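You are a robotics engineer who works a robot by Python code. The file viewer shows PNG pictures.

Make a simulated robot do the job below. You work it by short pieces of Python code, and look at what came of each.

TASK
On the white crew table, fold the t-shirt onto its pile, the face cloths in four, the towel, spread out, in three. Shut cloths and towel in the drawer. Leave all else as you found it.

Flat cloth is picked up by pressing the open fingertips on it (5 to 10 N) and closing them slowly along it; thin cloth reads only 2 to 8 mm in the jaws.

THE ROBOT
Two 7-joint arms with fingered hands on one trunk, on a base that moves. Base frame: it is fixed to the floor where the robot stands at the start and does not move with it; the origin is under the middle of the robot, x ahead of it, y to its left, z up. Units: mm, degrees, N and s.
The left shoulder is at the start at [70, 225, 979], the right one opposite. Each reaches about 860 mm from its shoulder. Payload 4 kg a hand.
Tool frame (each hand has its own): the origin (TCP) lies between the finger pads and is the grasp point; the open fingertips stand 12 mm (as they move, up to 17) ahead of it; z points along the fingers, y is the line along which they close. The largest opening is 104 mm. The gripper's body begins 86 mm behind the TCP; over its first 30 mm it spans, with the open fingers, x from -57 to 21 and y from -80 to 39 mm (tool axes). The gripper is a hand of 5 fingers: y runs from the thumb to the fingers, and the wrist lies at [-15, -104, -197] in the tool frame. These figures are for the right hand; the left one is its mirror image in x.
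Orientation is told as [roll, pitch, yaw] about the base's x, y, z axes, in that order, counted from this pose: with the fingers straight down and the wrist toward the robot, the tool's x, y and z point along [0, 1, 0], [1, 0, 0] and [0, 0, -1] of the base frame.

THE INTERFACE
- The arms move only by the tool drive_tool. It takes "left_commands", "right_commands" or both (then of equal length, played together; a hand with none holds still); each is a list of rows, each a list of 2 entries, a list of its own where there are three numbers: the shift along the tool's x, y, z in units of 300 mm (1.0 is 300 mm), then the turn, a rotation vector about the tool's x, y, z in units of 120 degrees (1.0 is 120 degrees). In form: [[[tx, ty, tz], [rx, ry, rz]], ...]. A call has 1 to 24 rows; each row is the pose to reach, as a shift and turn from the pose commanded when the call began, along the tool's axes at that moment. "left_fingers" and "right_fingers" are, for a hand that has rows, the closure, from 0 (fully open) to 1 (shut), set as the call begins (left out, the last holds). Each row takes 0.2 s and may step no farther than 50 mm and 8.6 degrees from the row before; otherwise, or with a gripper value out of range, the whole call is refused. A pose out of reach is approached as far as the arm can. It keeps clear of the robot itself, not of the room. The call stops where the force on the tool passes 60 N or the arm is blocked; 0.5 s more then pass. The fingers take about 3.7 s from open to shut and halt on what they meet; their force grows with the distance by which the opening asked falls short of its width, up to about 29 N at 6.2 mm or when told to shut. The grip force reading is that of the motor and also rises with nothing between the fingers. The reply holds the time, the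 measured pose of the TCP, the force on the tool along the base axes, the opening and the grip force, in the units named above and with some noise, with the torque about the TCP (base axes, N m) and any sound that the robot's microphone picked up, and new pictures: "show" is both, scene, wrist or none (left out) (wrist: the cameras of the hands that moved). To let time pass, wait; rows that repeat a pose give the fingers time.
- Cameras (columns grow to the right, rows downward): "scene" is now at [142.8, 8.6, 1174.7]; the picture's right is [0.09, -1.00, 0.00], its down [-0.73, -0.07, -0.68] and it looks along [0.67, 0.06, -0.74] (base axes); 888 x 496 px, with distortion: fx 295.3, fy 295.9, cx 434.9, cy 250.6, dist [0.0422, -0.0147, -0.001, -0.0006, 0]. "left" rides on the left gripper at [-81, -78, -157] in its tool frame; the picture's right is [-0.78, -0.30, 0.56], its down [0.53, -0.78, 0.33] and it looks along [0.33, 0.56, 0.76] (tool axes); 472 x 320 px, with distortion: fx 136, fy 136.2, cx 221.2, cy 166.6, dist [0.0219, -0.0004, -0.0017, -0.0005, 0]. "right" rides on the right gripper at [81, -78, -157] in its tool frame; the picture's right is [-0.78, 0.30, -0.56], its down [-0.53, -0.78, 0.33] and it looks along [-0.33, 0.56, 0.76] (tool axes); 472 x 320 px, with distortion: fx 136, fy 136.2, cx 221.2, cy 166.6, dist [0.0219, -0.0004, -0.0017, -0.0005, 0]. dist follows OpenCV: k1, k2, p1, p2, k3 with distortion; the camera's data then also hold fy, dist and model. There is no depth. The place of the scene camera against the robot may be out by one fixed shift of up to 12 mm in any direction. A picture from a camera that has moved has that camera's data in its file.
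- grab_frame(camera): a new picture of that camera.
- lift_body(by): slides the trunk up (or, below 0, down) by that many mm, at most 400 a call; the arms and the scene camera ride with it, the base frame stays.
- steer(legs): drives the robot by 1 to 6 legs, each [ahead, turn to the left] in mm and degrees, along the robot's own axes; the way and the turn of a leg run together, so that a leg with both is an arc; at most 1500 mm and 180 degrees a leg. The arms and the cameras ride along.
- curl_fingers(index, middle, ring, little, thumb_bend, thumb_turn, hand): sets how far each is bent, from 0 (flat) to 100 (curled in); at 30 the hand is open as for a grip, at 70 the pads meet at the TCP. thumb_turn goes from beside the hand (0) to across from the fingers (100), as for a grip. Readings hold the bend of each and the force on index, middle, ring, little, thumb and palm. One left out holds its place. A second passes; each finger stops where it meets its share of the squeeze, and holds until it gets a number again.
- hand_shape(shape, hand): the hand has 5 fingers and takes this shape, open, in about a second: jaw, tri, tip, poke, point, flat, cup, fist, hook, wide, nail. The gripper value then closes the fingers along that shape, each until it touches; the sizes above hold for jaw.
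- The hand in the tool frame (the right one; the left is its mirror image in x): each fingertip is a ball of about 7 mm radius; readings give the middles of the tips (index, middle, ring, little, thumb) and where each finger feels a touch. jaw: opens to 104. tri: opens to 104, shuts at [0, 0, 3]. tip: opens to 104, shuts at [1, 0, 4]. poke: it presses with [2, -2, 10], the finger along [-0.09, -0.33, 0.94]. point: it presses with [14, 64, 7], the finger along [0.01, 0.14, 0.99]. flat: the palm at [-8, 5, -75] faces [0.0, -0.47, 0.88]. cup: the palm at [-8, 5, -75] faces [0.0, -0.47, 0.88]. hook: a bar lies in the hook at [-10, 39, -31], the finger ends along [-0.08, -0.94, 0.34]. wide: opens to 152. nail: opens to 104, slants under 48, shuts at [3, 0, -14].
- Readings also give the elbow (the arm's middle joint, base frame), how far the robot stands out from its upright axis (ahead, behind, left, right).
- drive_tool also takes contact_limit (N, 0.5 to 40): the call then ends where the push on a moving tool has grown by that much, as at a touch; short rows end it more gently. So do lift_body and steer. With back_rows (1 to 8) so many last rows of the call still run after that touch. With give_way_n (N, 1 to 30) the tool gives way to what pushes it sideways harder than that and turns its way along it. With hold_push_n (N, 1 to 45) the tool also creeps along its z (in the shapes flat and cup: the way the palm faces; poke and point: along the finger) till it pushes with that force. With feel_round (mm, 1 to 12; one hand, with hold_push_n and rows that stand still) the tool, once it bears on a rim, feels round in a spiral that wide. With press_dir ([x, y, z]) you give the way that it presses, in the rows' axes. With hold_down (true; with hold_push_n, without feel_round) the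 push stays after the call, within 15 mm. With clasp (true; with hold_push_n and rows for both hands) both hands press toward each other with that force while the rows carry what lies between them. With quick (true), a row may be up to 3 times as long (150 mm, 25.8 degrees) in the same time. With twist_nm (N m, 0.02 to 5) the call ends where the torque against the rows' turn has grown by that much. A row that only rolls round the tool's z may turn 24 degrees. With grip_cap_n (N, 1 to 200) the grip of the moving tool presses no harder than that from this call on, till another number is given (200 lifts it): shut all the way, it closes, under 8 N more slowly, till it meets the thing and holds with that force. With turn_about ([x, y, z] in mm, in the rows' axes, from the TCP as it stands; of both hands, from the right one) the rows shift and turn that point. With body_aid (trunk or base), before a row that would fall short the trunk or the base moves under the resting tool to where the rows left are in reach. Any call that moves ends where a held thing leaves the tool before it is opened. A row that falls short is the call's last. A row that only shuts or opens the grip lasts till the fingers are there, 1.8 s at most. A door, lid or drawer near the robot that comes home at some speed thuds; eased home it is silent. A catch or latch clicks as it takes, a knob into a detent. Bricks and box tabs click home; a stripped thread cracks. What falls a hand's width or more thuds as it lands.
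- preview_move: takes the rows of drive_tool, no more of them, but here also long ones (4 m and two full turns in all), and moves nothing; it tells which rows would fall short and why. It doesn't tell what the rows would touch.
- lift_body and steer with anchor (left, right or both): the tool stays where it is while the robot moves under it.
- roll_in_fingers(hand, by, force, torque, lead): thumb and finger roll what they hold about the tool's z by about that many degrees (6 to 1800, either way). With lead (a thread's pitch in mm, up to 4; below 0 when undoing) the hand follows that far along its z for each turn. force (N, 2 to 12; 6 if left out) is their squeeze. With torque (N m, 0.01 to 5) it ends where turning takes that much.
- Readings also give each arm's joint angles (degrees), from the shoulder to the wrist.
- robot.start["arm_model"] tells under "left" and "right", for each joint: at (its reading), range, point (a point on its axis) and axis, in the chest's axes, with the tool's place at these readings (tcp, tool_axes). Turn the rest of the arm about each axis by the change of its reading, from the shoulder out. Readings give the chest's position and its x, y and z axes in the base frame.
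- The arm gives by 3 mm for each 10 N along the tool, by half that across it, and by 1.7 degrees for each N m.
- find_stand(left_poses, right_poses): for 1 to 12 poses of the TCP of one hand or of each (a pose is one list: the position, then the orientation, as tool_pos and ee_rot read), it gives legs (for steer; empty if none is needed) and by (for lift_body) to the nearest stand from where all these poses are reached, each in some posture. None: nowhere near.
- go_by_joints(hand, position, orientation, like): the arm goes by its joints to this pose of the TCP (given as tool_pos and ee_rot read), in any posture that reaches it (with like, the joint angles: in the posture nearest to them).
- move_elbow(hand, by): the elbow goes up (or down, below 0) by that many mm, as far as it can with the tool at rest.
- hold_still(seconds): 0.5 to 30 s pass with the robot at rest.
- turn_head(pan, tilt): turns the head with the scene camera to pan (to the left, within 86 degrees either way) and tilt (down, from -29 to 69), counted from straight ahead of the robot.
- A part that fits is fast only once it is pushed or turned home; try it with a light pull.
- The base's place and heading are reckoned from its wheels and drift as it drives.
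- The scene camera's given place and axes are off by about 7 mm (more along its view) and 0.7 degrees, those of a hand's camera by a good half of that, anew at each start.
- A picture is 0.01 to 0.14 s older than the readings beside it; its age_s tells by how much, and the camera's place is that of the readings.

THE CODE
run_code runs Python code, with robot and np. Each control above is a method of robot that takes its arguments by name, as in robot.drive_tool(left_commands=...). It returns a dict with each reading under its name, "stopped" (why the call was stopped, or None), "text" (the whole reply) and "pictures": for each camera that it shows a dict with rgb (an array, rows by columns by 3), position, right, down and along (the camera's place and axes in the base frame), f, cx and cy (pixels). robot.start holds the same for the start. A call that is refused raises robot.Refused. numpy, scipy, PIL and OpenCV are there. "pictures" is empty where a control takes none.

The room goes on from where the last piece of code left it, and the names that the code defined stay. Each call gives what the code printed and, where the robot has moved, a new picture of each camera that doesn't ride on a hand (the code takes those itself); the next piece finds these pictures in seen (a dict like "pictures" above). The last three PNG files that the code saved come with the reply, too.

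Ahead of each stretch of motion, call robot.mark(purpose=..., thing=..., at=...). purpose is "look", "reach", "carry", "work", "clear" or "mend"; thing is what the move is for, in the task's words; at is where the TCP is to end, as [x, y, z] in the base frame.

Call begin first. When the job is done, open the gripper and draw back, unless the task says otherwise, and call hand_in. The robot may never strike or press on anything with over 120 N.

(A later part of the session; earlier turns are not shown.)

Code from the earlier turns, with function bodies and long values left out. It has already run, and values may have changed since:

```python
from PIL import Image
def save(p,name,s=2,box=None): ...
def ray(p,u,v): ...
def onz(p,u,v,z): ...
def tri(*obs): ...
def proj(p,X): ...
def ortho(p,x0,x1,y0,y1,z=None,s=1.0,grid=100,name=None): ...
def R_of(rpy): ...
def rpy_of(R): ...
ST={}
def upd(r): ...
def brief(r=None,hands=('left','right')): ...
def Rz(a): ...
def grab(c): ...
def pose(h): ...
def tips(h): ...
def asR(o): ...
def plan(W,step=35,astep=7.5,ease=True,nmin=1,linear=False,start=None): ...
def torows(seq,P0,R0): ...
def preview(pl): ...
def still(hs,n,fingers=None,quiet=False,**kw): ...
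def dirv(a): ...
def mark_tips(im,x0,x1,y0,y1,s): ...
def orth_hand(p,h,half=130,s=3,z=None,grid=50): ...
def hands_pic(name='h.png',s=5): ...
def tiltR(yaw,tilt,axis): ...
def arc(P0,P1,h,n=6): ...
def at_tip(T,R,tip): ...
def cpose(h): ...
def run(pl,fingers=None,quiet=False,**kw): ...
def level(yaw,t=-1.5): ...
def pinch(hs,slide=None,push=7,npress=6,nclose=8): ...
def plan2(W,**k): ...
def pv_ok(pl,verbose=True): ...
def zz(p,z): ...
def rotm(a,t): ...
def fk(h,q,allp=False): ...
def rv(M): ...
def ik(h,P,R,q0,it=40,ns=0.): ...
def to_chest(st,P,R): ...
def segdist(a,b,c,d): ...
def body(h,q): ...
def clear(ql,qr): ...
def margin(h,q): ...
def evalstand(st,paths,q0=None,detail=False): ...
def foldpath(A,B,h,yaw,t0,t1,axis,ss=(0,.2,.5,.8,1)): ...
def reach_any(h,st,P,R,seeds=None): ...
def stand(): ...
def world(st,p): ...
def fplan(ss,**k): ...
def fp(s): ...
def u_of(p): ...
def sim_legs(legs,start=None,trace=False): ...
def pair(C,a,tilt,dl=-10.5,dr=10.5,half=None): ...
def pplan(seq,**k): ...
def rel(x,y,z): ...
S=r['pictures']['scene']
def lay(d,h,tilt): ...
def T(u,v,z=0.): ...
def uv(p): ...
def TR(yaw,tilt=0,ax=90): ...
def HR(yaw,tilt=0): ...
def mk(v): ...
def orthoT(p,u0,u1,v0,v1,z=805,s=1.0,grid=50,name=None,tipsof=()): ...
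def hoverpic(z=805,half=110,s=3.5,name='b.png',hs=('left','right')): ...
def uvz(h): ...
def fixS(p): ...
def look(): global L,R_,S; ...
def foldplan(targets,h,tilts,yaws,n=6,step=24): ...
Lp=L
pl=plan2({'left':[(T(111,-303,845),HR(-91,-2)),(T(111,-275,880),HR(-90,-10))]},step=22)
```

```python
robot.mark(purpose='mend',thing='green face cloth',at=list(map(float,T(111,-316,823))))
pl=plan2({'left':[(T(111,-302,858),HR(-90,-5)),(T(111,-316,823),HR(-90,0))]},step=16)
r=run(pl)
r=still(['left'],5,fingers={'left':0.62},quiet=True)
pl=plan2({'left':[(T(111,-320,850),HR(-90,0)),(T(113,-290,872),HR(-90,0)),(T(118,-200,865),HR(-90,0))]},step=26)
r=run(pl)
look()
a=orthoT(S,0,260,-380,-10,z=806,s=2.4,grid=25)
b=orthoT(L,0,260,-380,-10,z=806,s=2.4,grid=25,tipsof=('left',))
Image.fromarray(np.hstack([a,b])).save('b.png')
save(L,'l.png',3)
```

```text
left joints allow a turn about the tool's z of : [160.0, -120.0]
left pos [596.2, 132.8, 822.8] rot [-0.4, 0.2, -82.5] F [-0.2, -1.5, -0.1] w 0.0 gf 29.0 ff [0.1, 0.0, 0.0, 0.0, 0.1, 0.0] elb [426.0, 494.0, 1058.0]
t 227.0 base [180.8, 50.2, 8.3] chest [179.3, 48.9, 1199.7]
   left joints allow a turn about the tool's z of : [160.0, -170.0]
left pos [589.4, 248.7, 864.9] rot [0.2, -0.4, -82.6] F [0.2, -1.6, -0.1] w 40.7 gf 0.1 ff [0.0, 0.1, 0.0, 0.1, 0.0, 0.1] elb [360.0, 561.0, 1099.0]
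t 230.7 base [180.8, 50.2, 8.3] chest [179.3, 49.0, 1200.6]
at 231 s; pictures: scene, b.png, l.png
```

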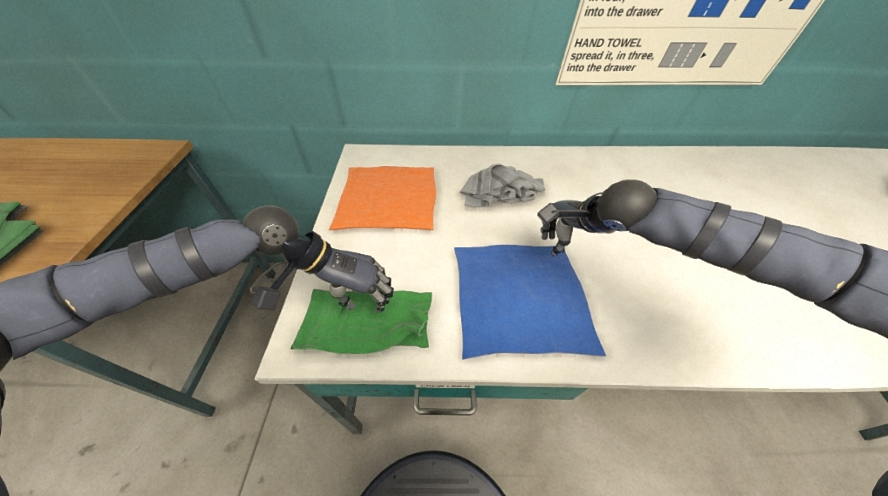

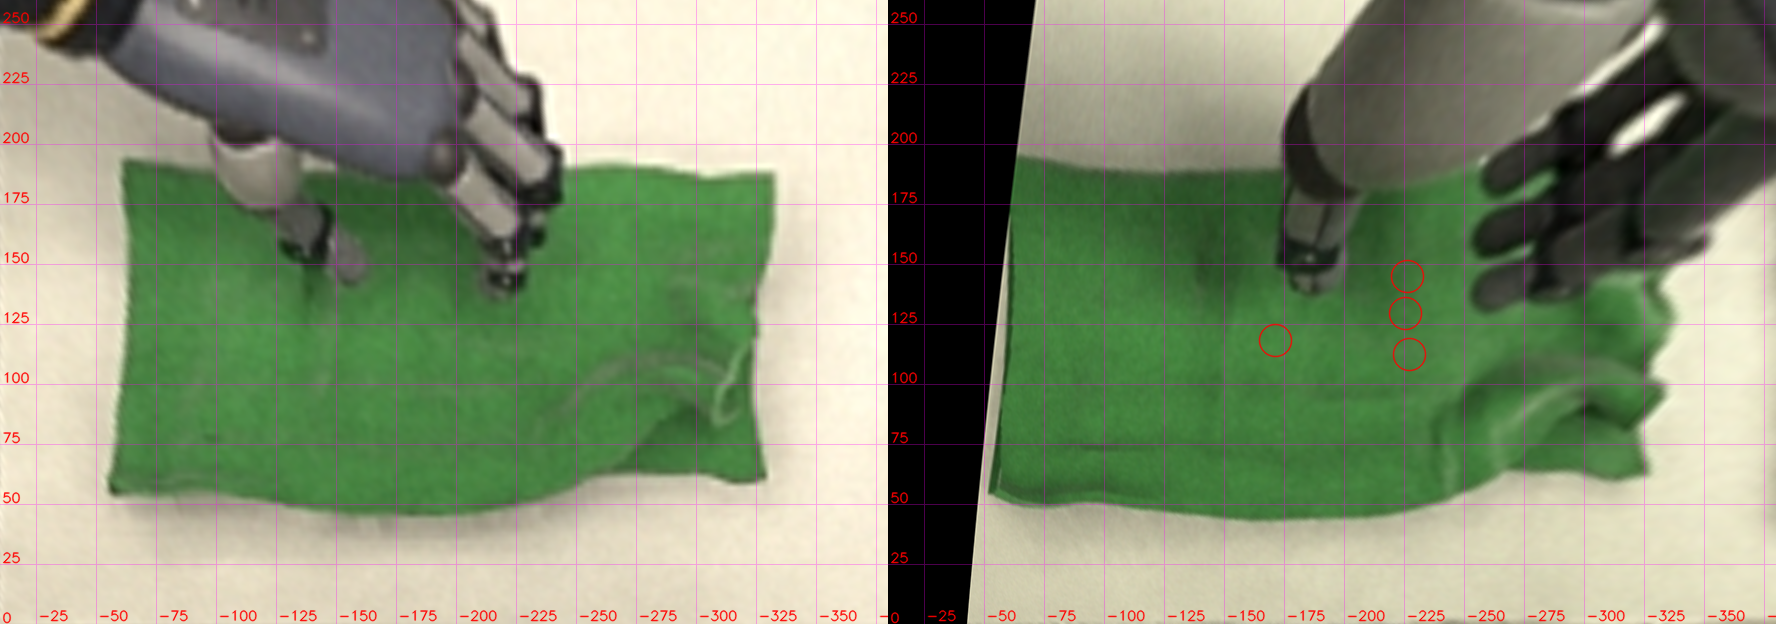

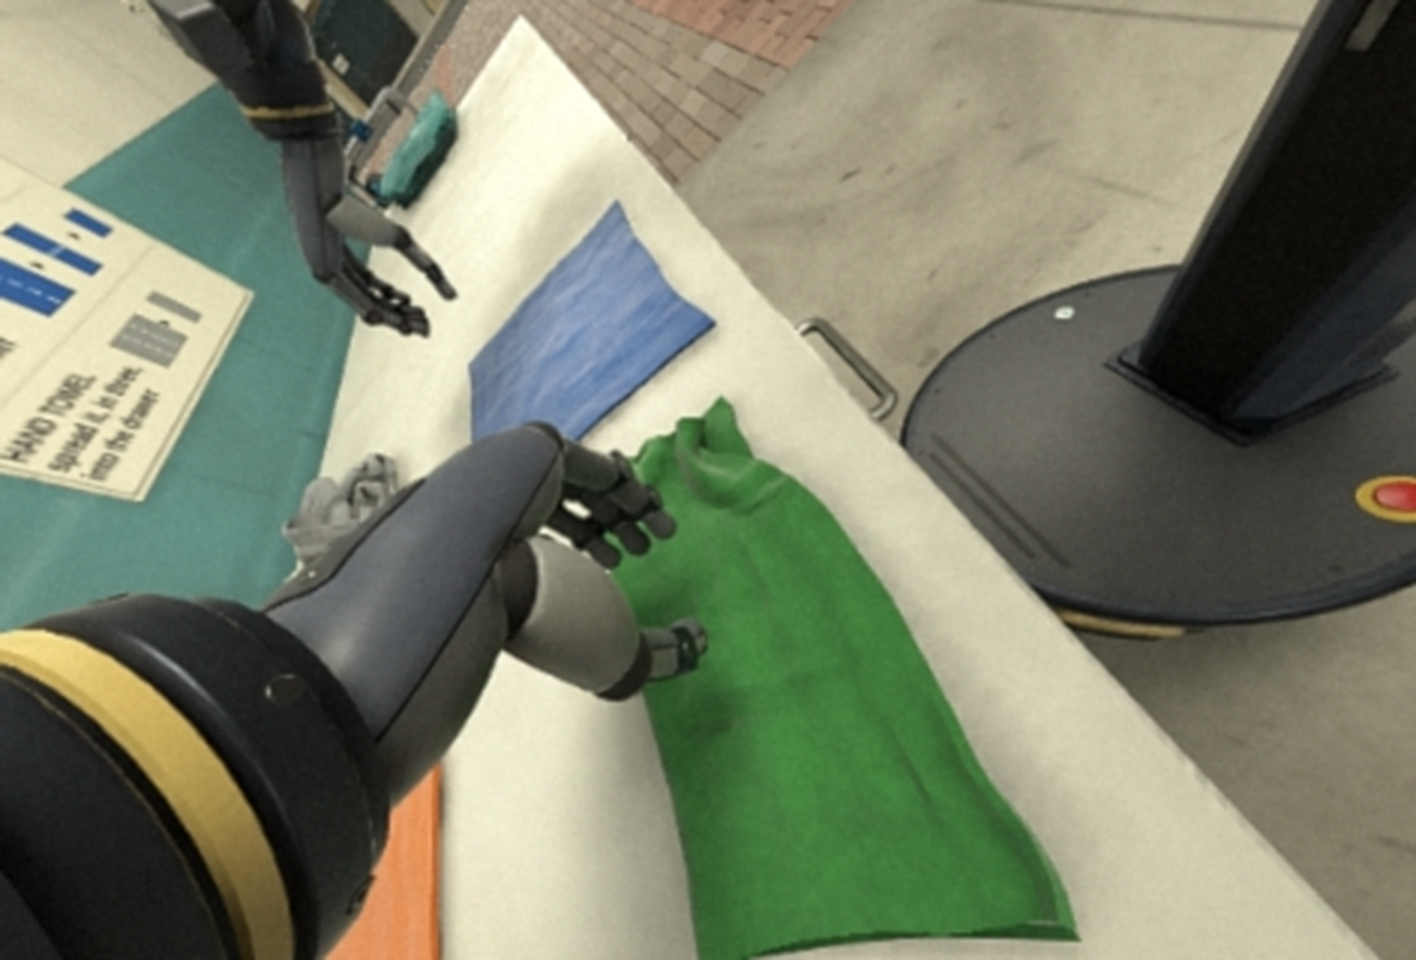

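```python
look()
def crop(p,P,half,scale):
    c=proj(p,np.array(P)); c=np.array(c).ravel()[:2]
    im=Image.fromarray(p['rgb']).crop((int(c[0]-half),int(c[1]-half),int(c[0]+half),int(c[1]+half)))
    return np.array(im.resize((600,600),Image.BICUBIC))
P=T(95,-290,810)
ims=[crop(S,P,35,1),crop(L,P,35,1),crop(R_,P,30,1)]
ims=[np.clip((i/255.)**0.8*255*1.25,0,255).astype(np.uint8) for i in ims]
Image.fromarray(np.hstack(ims)).save('b.png')
```

```text
at 231 s; pictures: b.png
```

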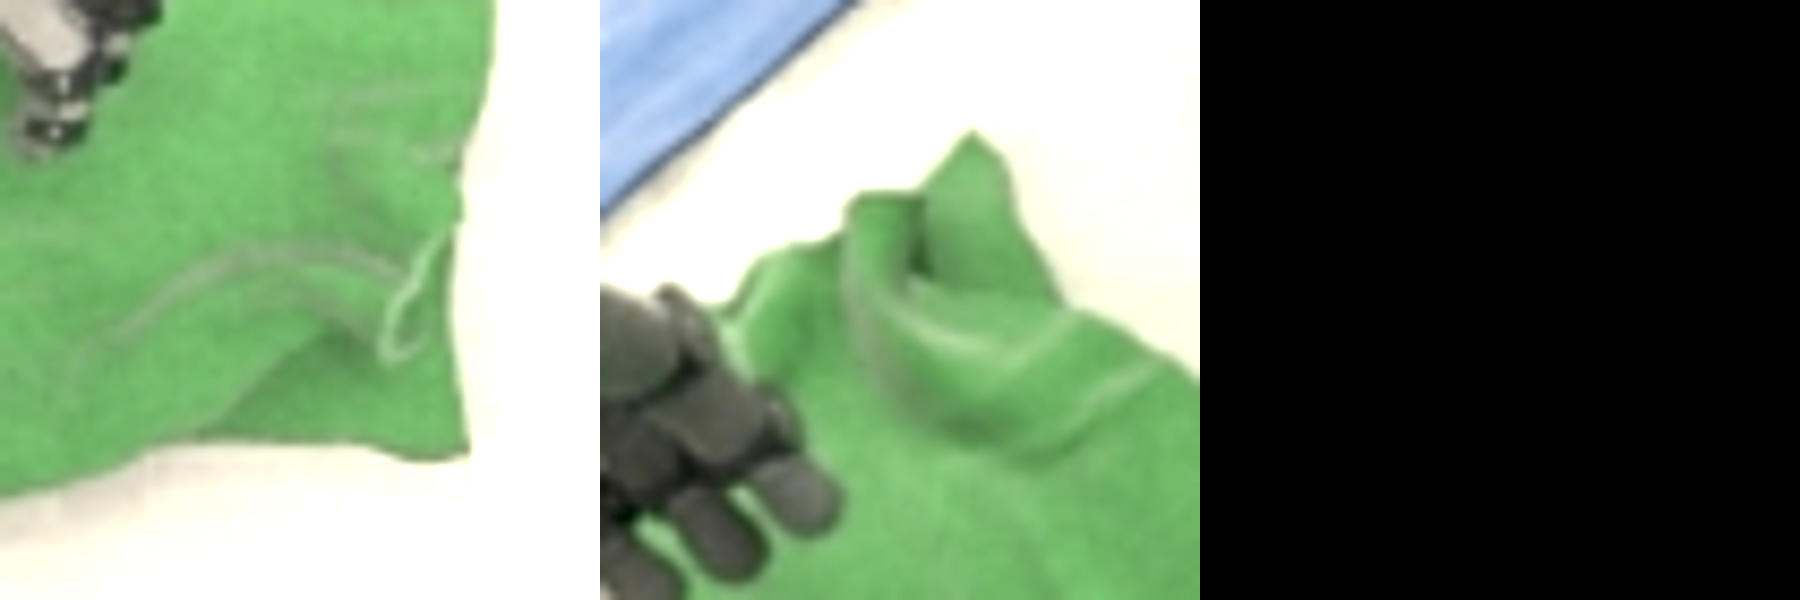

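```python
robot.mark(purpose='reach',thing='green face cloth',at=list(map(float,T(112,-193,815))))
pl=plan2({'left':[(T(112,-193,840),HR(-90,0)),(T(112,-193,824),HR(-90,0))]},step=16)
r=run(pl,fingers={'left':0.58})
r=pinch(['left'],push=8,nclose=9)
robot.mark(purpose='work',thing='green face cloth',at=list(map(float,T(112,-193,975))))
pl=plan2({'left':[(T(112,-193,875),HR(-90,0))]},step=14)
r=run(pl)
look()
save(S,'s.png',4,box=(230,220,480,400))
save(L,'l.png',3)
```

```text
left joints allow a turn about the tool's z of : [160.0, -130.0]
left pos [582.1, 253.7, 823.5] rot [0.2, 0.2, -82.6] F [-0.1, -1.0, -0.2] w 43.7 gf 0.0 ff [0.1, 0.1, 0.0, 0.0, 0.0, 0.0] elb [354.0, 559.0, 1084.0]
t 231.8 base [180.8, 50.2, 8.3] chest [179.3, 48.9, 1200.7]
pressed {'left': ([582.6, 253.1, 816.6], [-1.8, 1.2, 9.1], 41.4)}
   left_mean force : [-0.05, -0.64, 7.45]
   right_mean force : [-0.67, 0.75, -1.47]
   left joints allow a turn about the tool's z of : [160.0, -130.0]
left pos [583.7, 252.2, 817.2] rot [0.5, 0.0, -82.6] F [0.4, -0.1, 7.9] w 0.0 gf 28.8 ff [0.0, 0.1, 0.0, 0.0, 0.1, 0.0] elb [354.0, 557.0, 1080.0]
t 237.3 base [180.8, 50.2, 8.3] chest [178.6, 48.5, 1200.7]
   left joints allow a turn about the tool's z of : [160.0, -120.0]
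left pos [580.8, 255.3, 876.9] rot [-0.6, 0.0, -82.2] F [0.4, 0.8, -0.6] w 0.0 gf 29.1 ff [0.1, 0.1, 0.0, 0.0, 0.1, 0.1] elb [352.0, 566.0, 1103.0]
t 238.9 base [180.7, 50.2, 8.3] chest [179.3, 48.9, 1200.6]
at 239 s; pictures: scene, s.png, l.png
```

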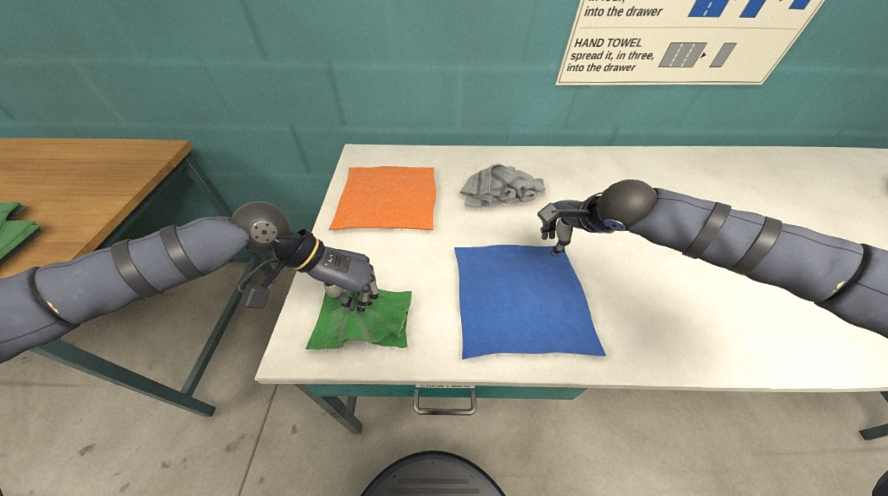

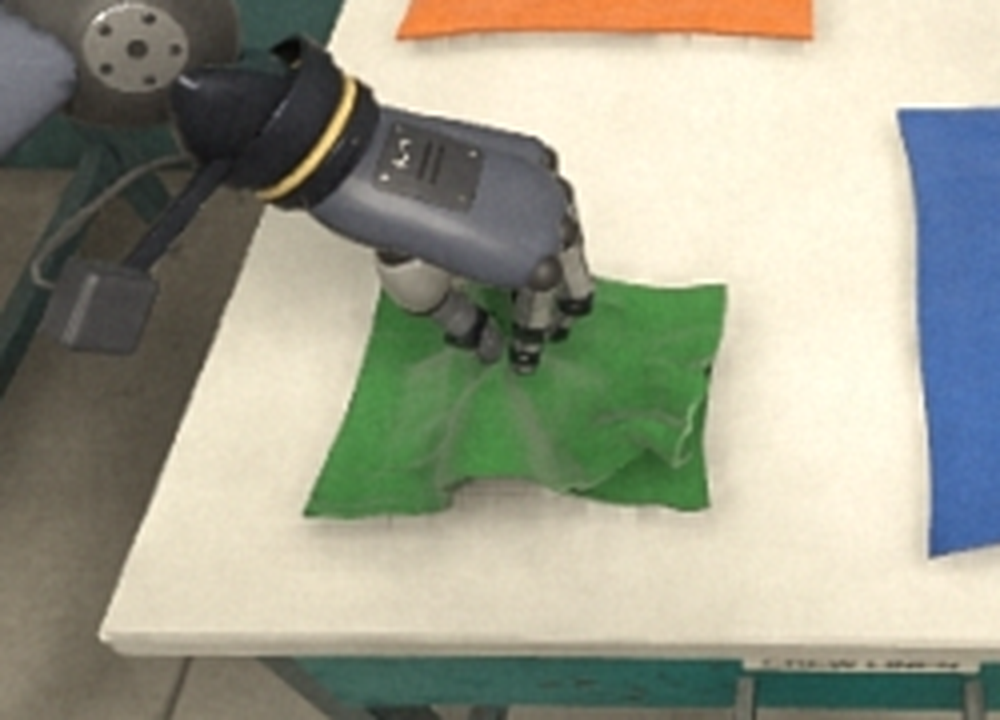

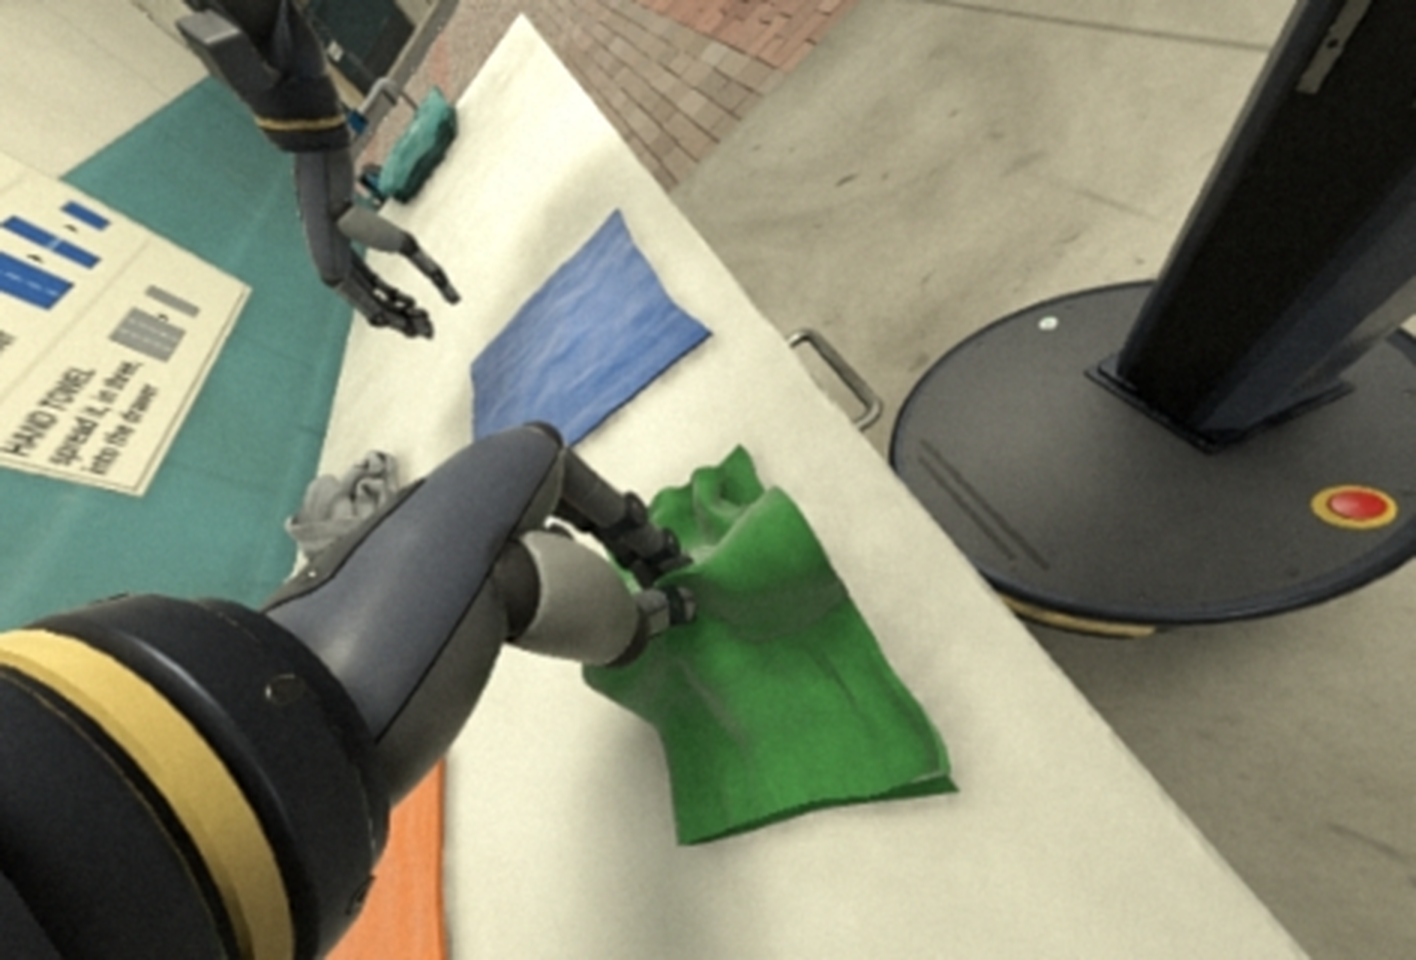

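```python
pl=plan2({'left':[(T(112,-205,925),HR(-90,0)),(T(112,-235,972),HR(-90,0))]},step=18)
r=run(pl)
look()
save(S,'s.png',4,box=(230,180,480,400))
save(L,'l.png',3)
save(R_,'r.png',3)
```

```text
left joints allow a turn about the tool's z of : [160.0, -170.0]
left pos [587.9, 212.6, 971.8] rot [0.0, 0.5, -82.6] F [-0.2, -0.3, -0.8] w 0.0 gf 28.6 ff [0.1, 0.0, 0.0, 0.0, 0.1, 0.0] elb [392.0, 553.0, 1131.0]
t 240.7 base [180.8, 50.2, 8.3] chest [179.4, 48.8, 1200.1]
at 242 s; pictures: scene, s.png, l.png, r.png
```

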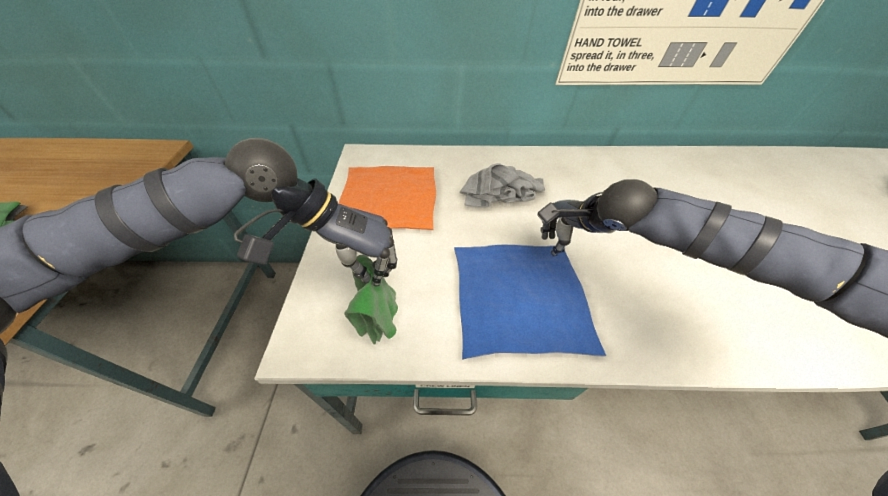

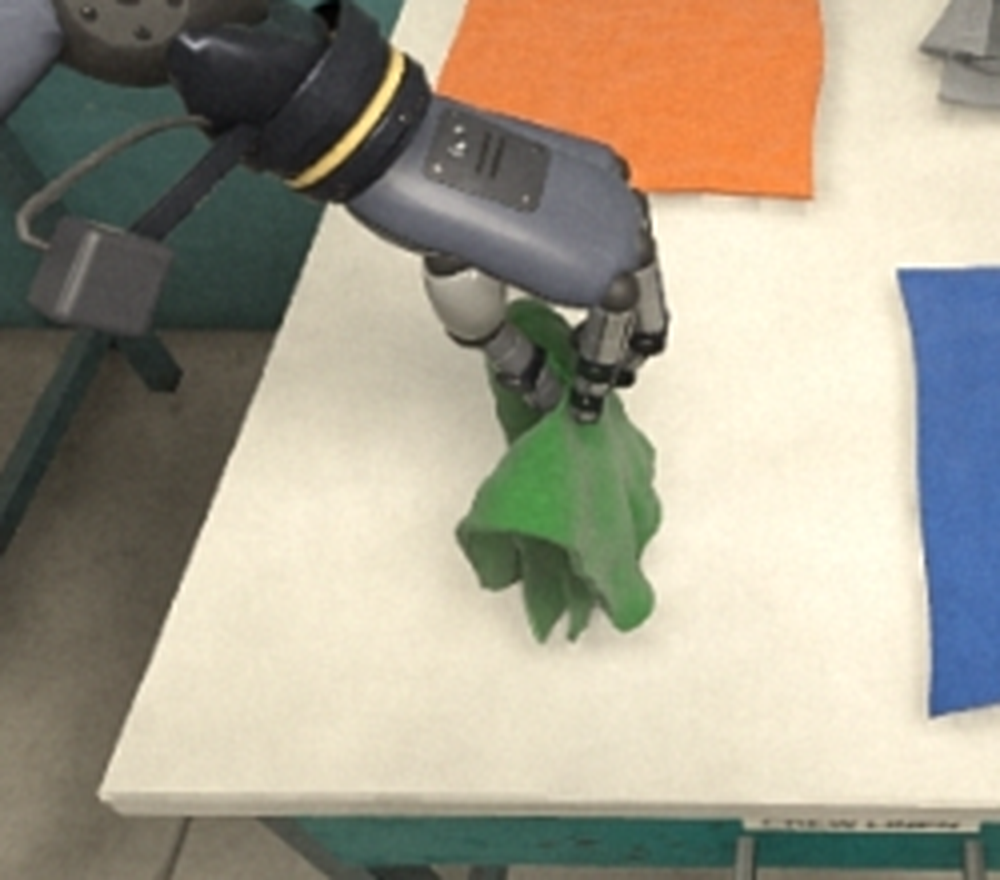

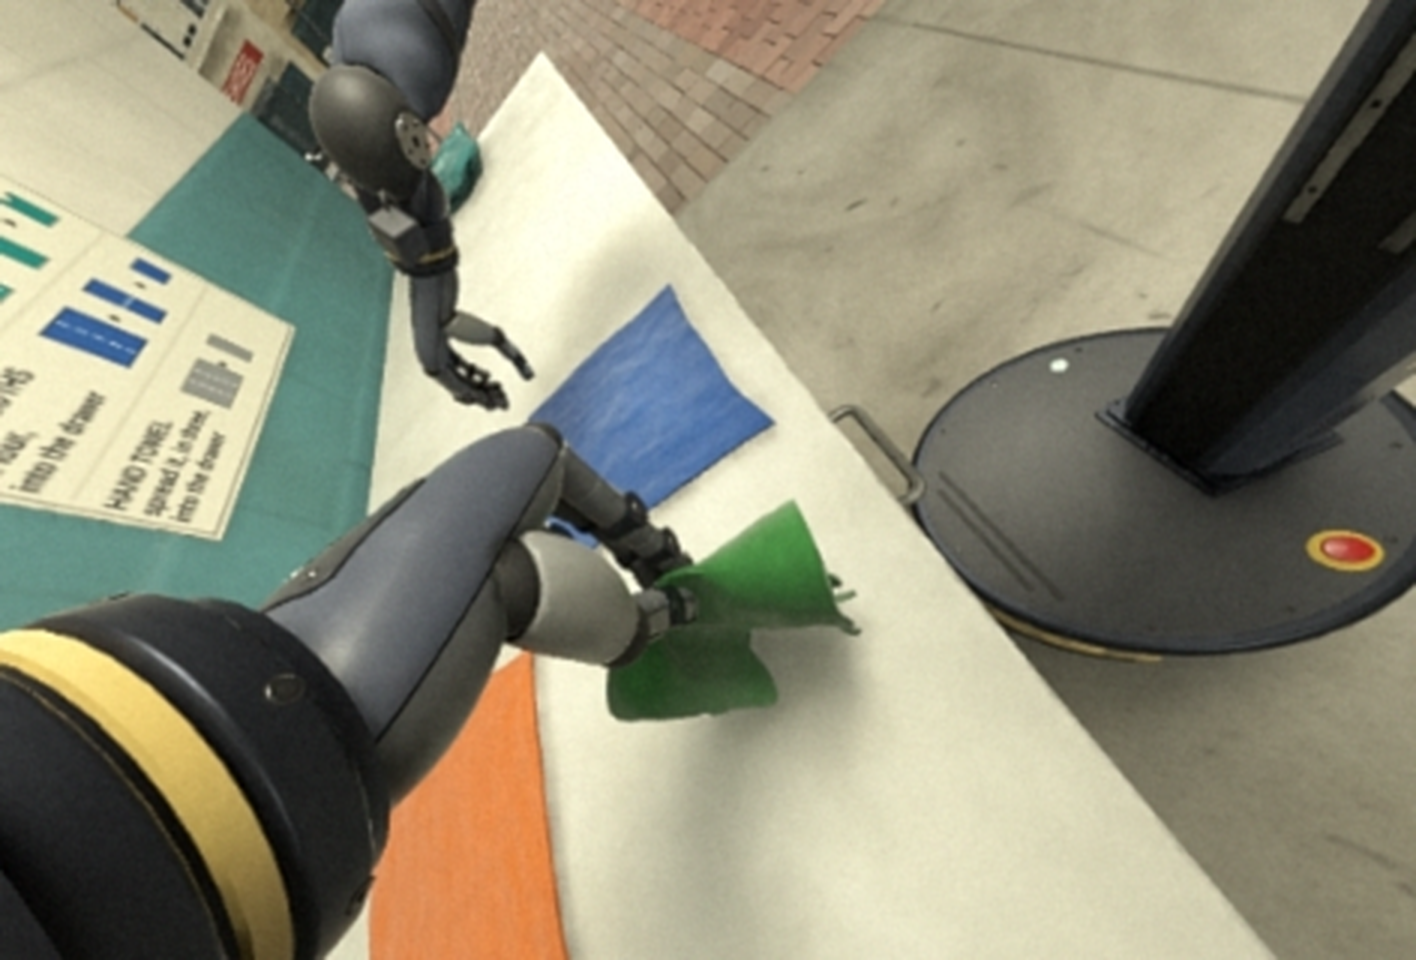

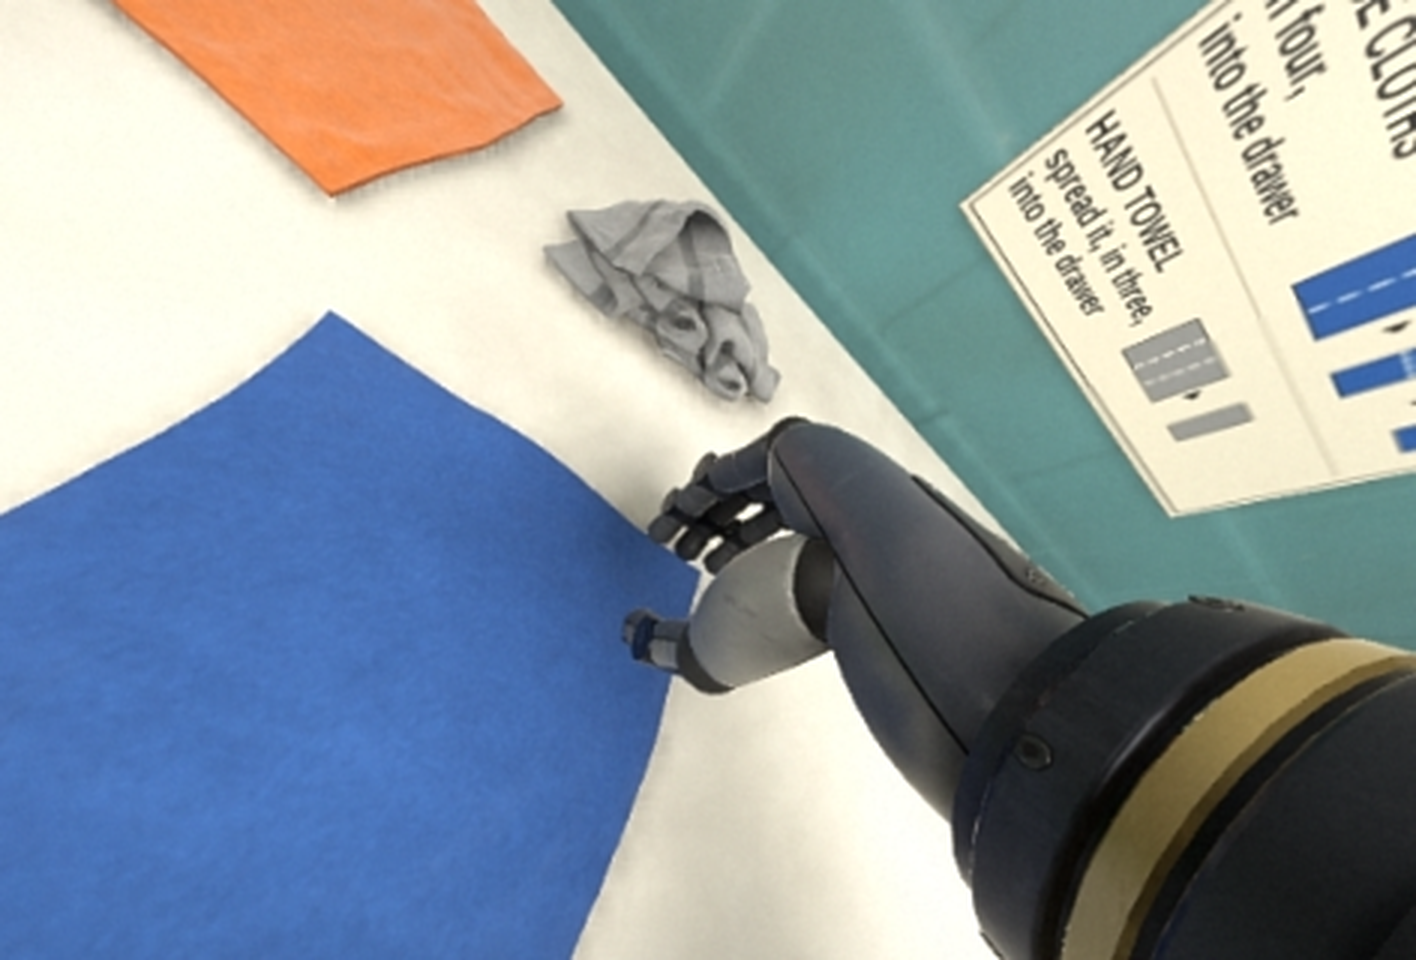

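```python
v=-120
W={'left':[(T(70,-175,970),HR(-45,0)),(T(35,v,950),HR(0,0)),(T(70,v,912),HR(0,4)),(T(115,v,872),HR(0,10)),(T(160,v,843),HR(0,17)),(T(192,v,828),HR(0,22))]}
pl=plan2(W,step=18,astep=7)
print(len(pl['left']),pv_ok(pl))
```

```text
PREVIEW: left hand would fall short: row 8, 9, 10, 11, 12, 13, 14, 15 (row 8: joint 4 at its end (1 is at the shoulder); short by 5.0 mm and 3.0 degrees; another posture of the arm reaches the last pose; with body_aid the robot looks for a place from which the rows are in reach)
26 False
at 245 s; pictures: scene
```

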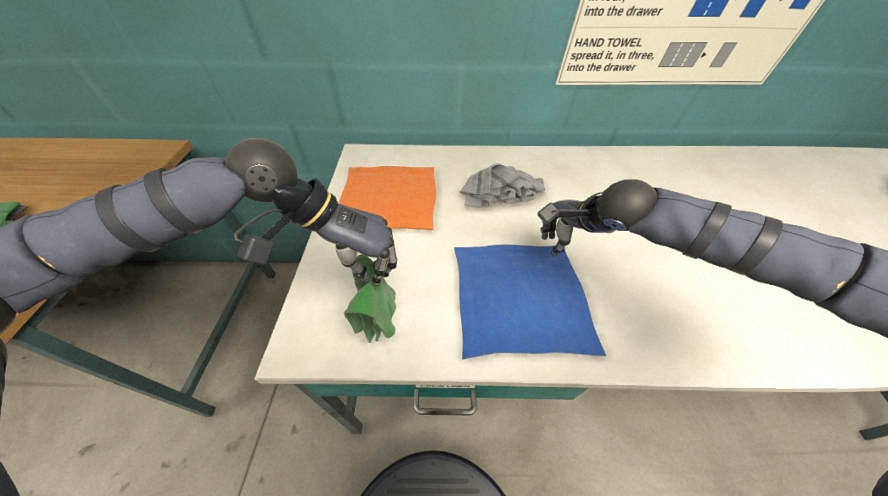

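```python
u=100
W={'left':[(T(104,-120,972),HR(-90,0)),(T(u,-55,965),HR(-90,0)),(T(u,-52,945),HR(-90,2)),(T(u,-85,912),HR(-90,5)),(T(u,-130,872),HR(-90,11)),(T(u,-175,843),HR(-90,17)),(T(u,-207,828),HR(-90,22))]}
pl=plan2(W,step=20,astep=7)
ok=pv_ok(pl); print(len(pl['left']),ok)
if ok:
    robot.mark(purpose='work',thing='green face cloth',at=list(map(float,T(u,-207,828))))
    r=run(pl)
    look()
    save(S,'s.png',4,box=(230,220,480,400))
    save(L,'l.png',3)
```

```text
21 True
   left joints allow a turn about the tool's z of : [170.0, -100.0]
left pos [572.9, 237.9, 827.7] rot [0.0, 21.9, -82.6] F [-1.9, -1.8, 1.1] w 0.0 gf 28.4 ff [0.0, 0.0, 0.1, 0.0, 0.0, 0.0] elb [413.0, 519.0, 1082.0]
t 249.6 base [180.7, 50.2, 8.3] chest [179.3, 49.1, 1200.6]
at 250 s; pictures: scene, s.png, l.png
```

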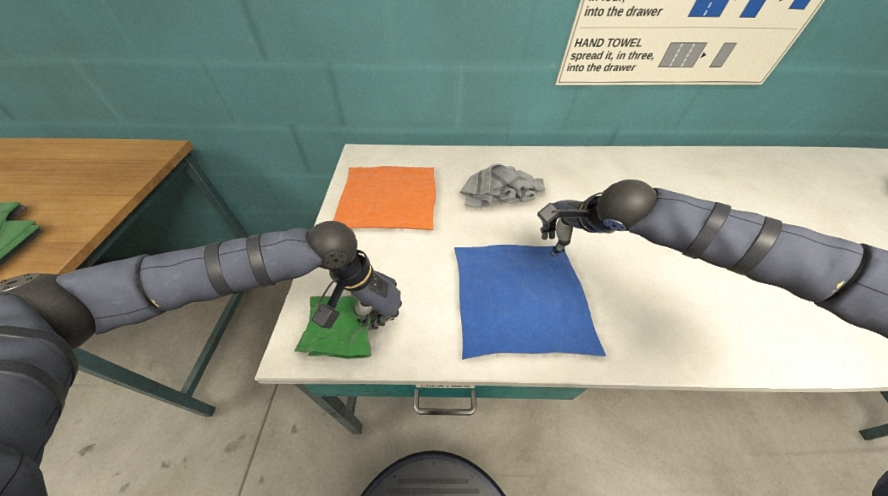

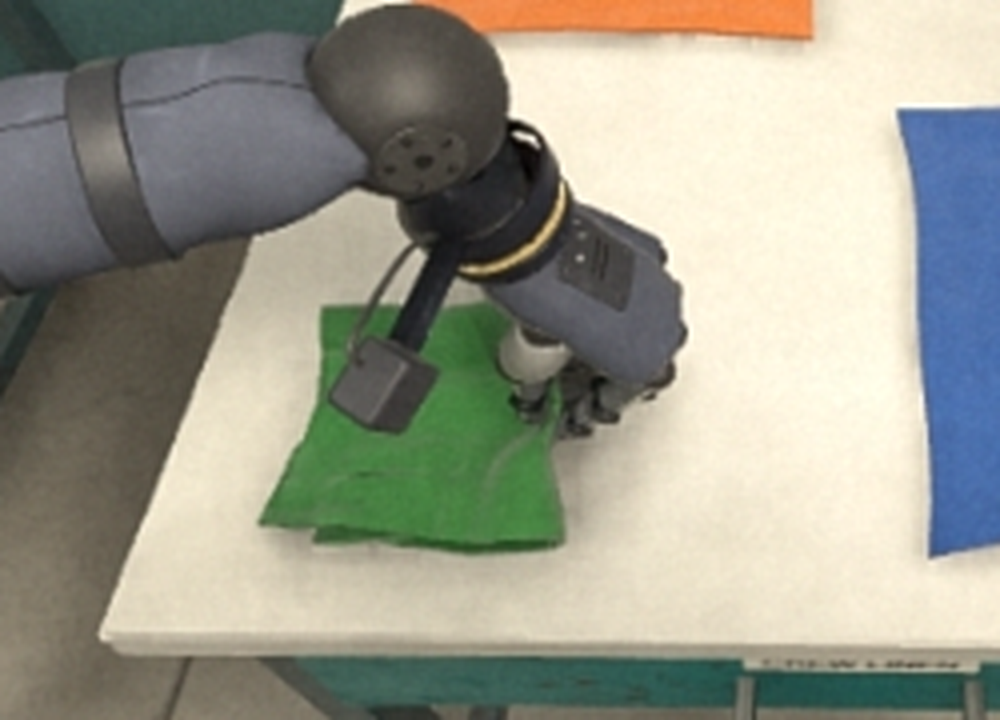

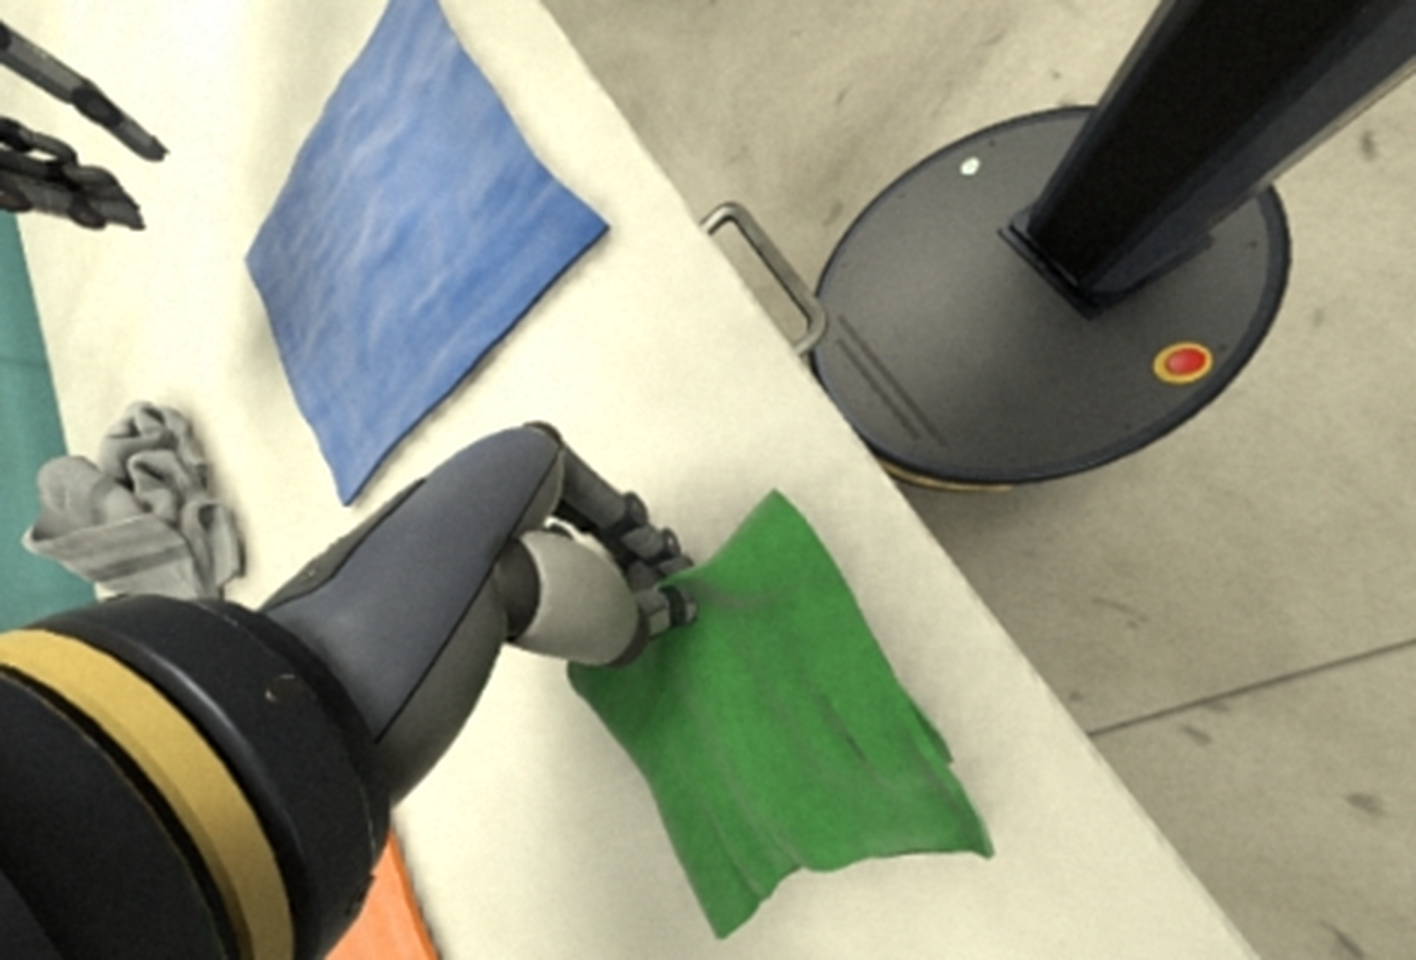

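```python
robot.mark(purpose='clear',thing='green face cloth',at=list(map(float,T(170,-330,900))))
r=still(['left'],3,fingers={'left':0.68},quiet=True)
pl=plan2({'left':[(T(u,-218,842),HR(-90,18)),(T(112,-245,880),HR(-80,10)),(T(190,-335,900),HR(-35,0))]},step=22,astep=8)
r=run(pl)
look()
a=orthoT(S,-10,240,-260,0,z=810,s=3,grid=25)
b=orthoT(L,-10,240,-260,0,z=810,s=3,grid=25)
Image.fromarray(np.hstack([a,b])).save('b.png')
save(L,'l.png',3)
```

```text
left joints allow a turn about the tool's z of : [200.0, -130.0]
left pos [678.4, 124.0, 899.7] rot [0.1, -0.3, -27.6] F [-0.7, 0.1, -0.6] w 33.1 gf 0.1 ff [0.0, 0.1, 0.1, 0.0, 0.1, 0.0] elb [453.0, 460.0, 1053.0]
t 253.4 base [180.7, 50.2, 8.3] chest [179.4, 48.9, 1199.2]
at 253 s; pictures: scene, b.png, l.png
```

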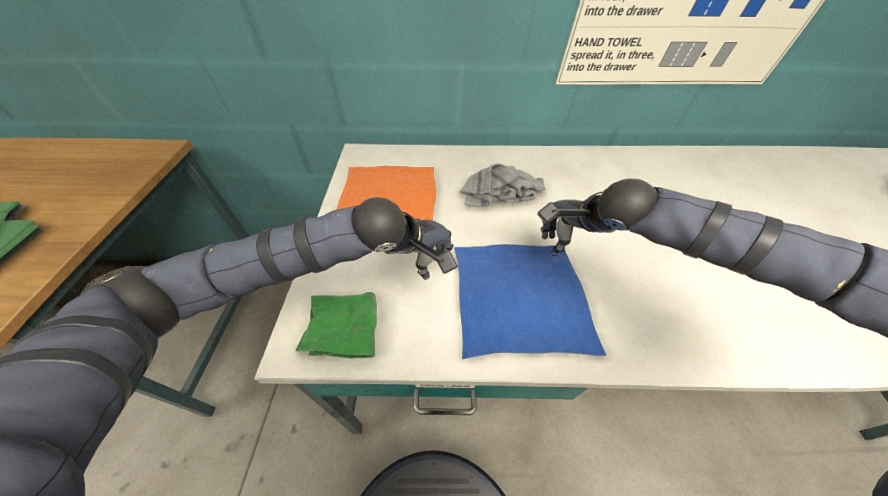

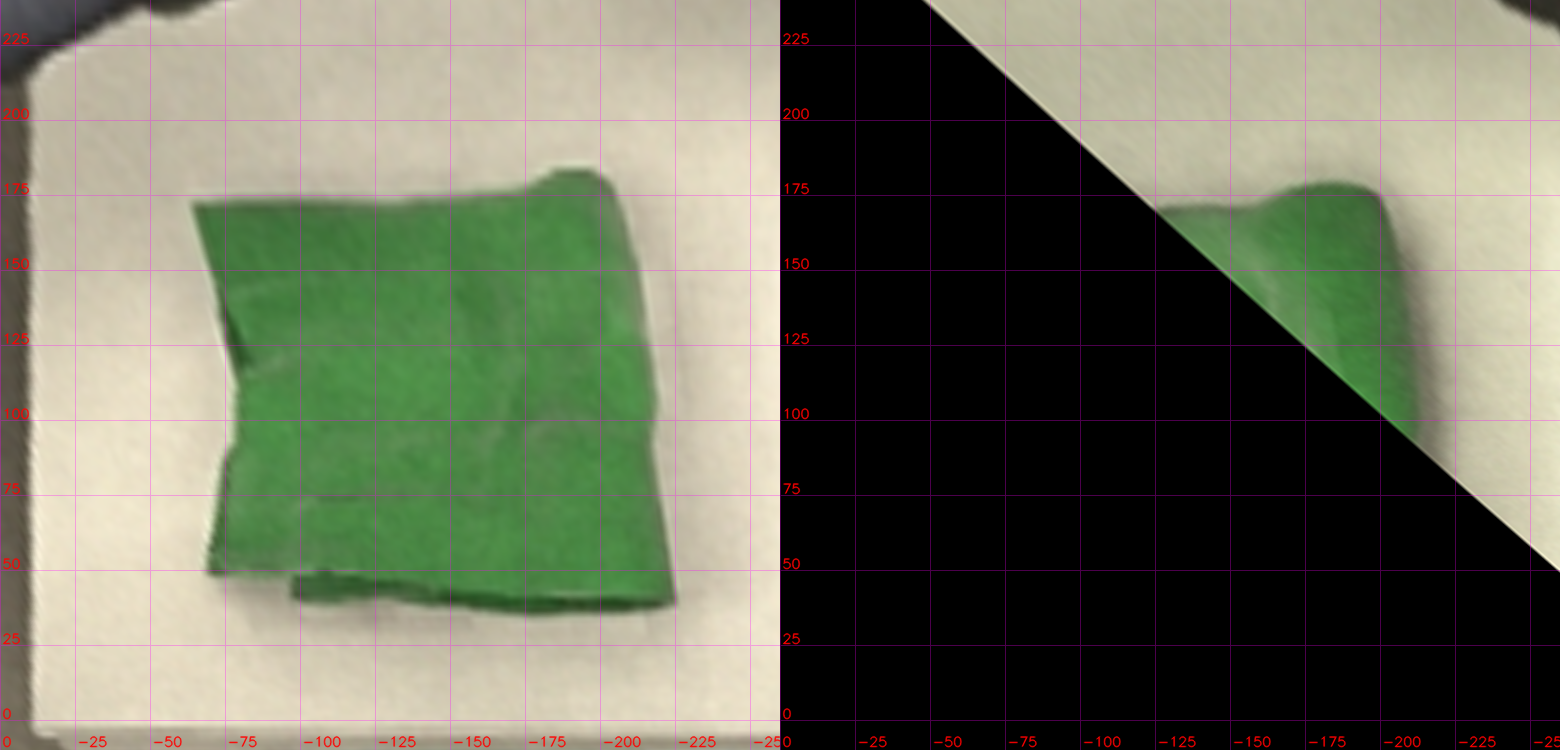

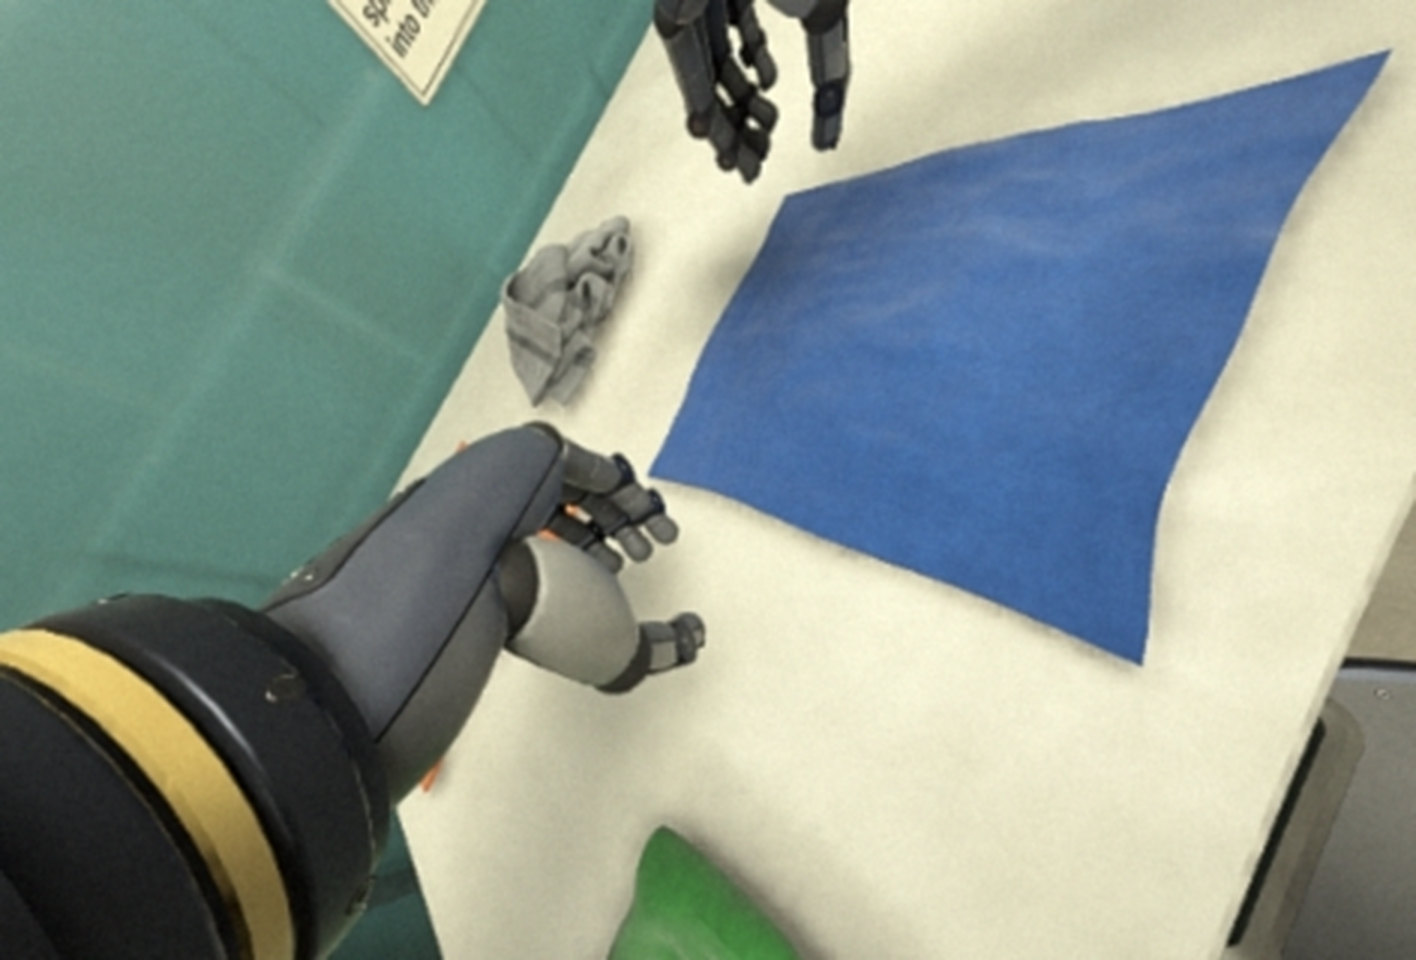

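```python
a=orthoT(S,10,360,-700,-360,z=804,s=2.4,grid=25)
b=orthoT(L,10,360,-700,-360,z=804,s=2.4,grid=25)
Image.fromarray(np.hstack([a,b])).save('b.png')
print(pose('right')[1].round(2), rpy_of(pose('right')[1]), ST['right_grip_width'], ST['left_grip_width'])
```

```text
[[-0.21  0.98 -0.  ]
 [ 0.98  0.21 -0.01]
 [-0.01 -0.   -1.  ]] [-0.3  0.2 12.2] 30.8 33.1
at 253 s; pictures: b.png
```

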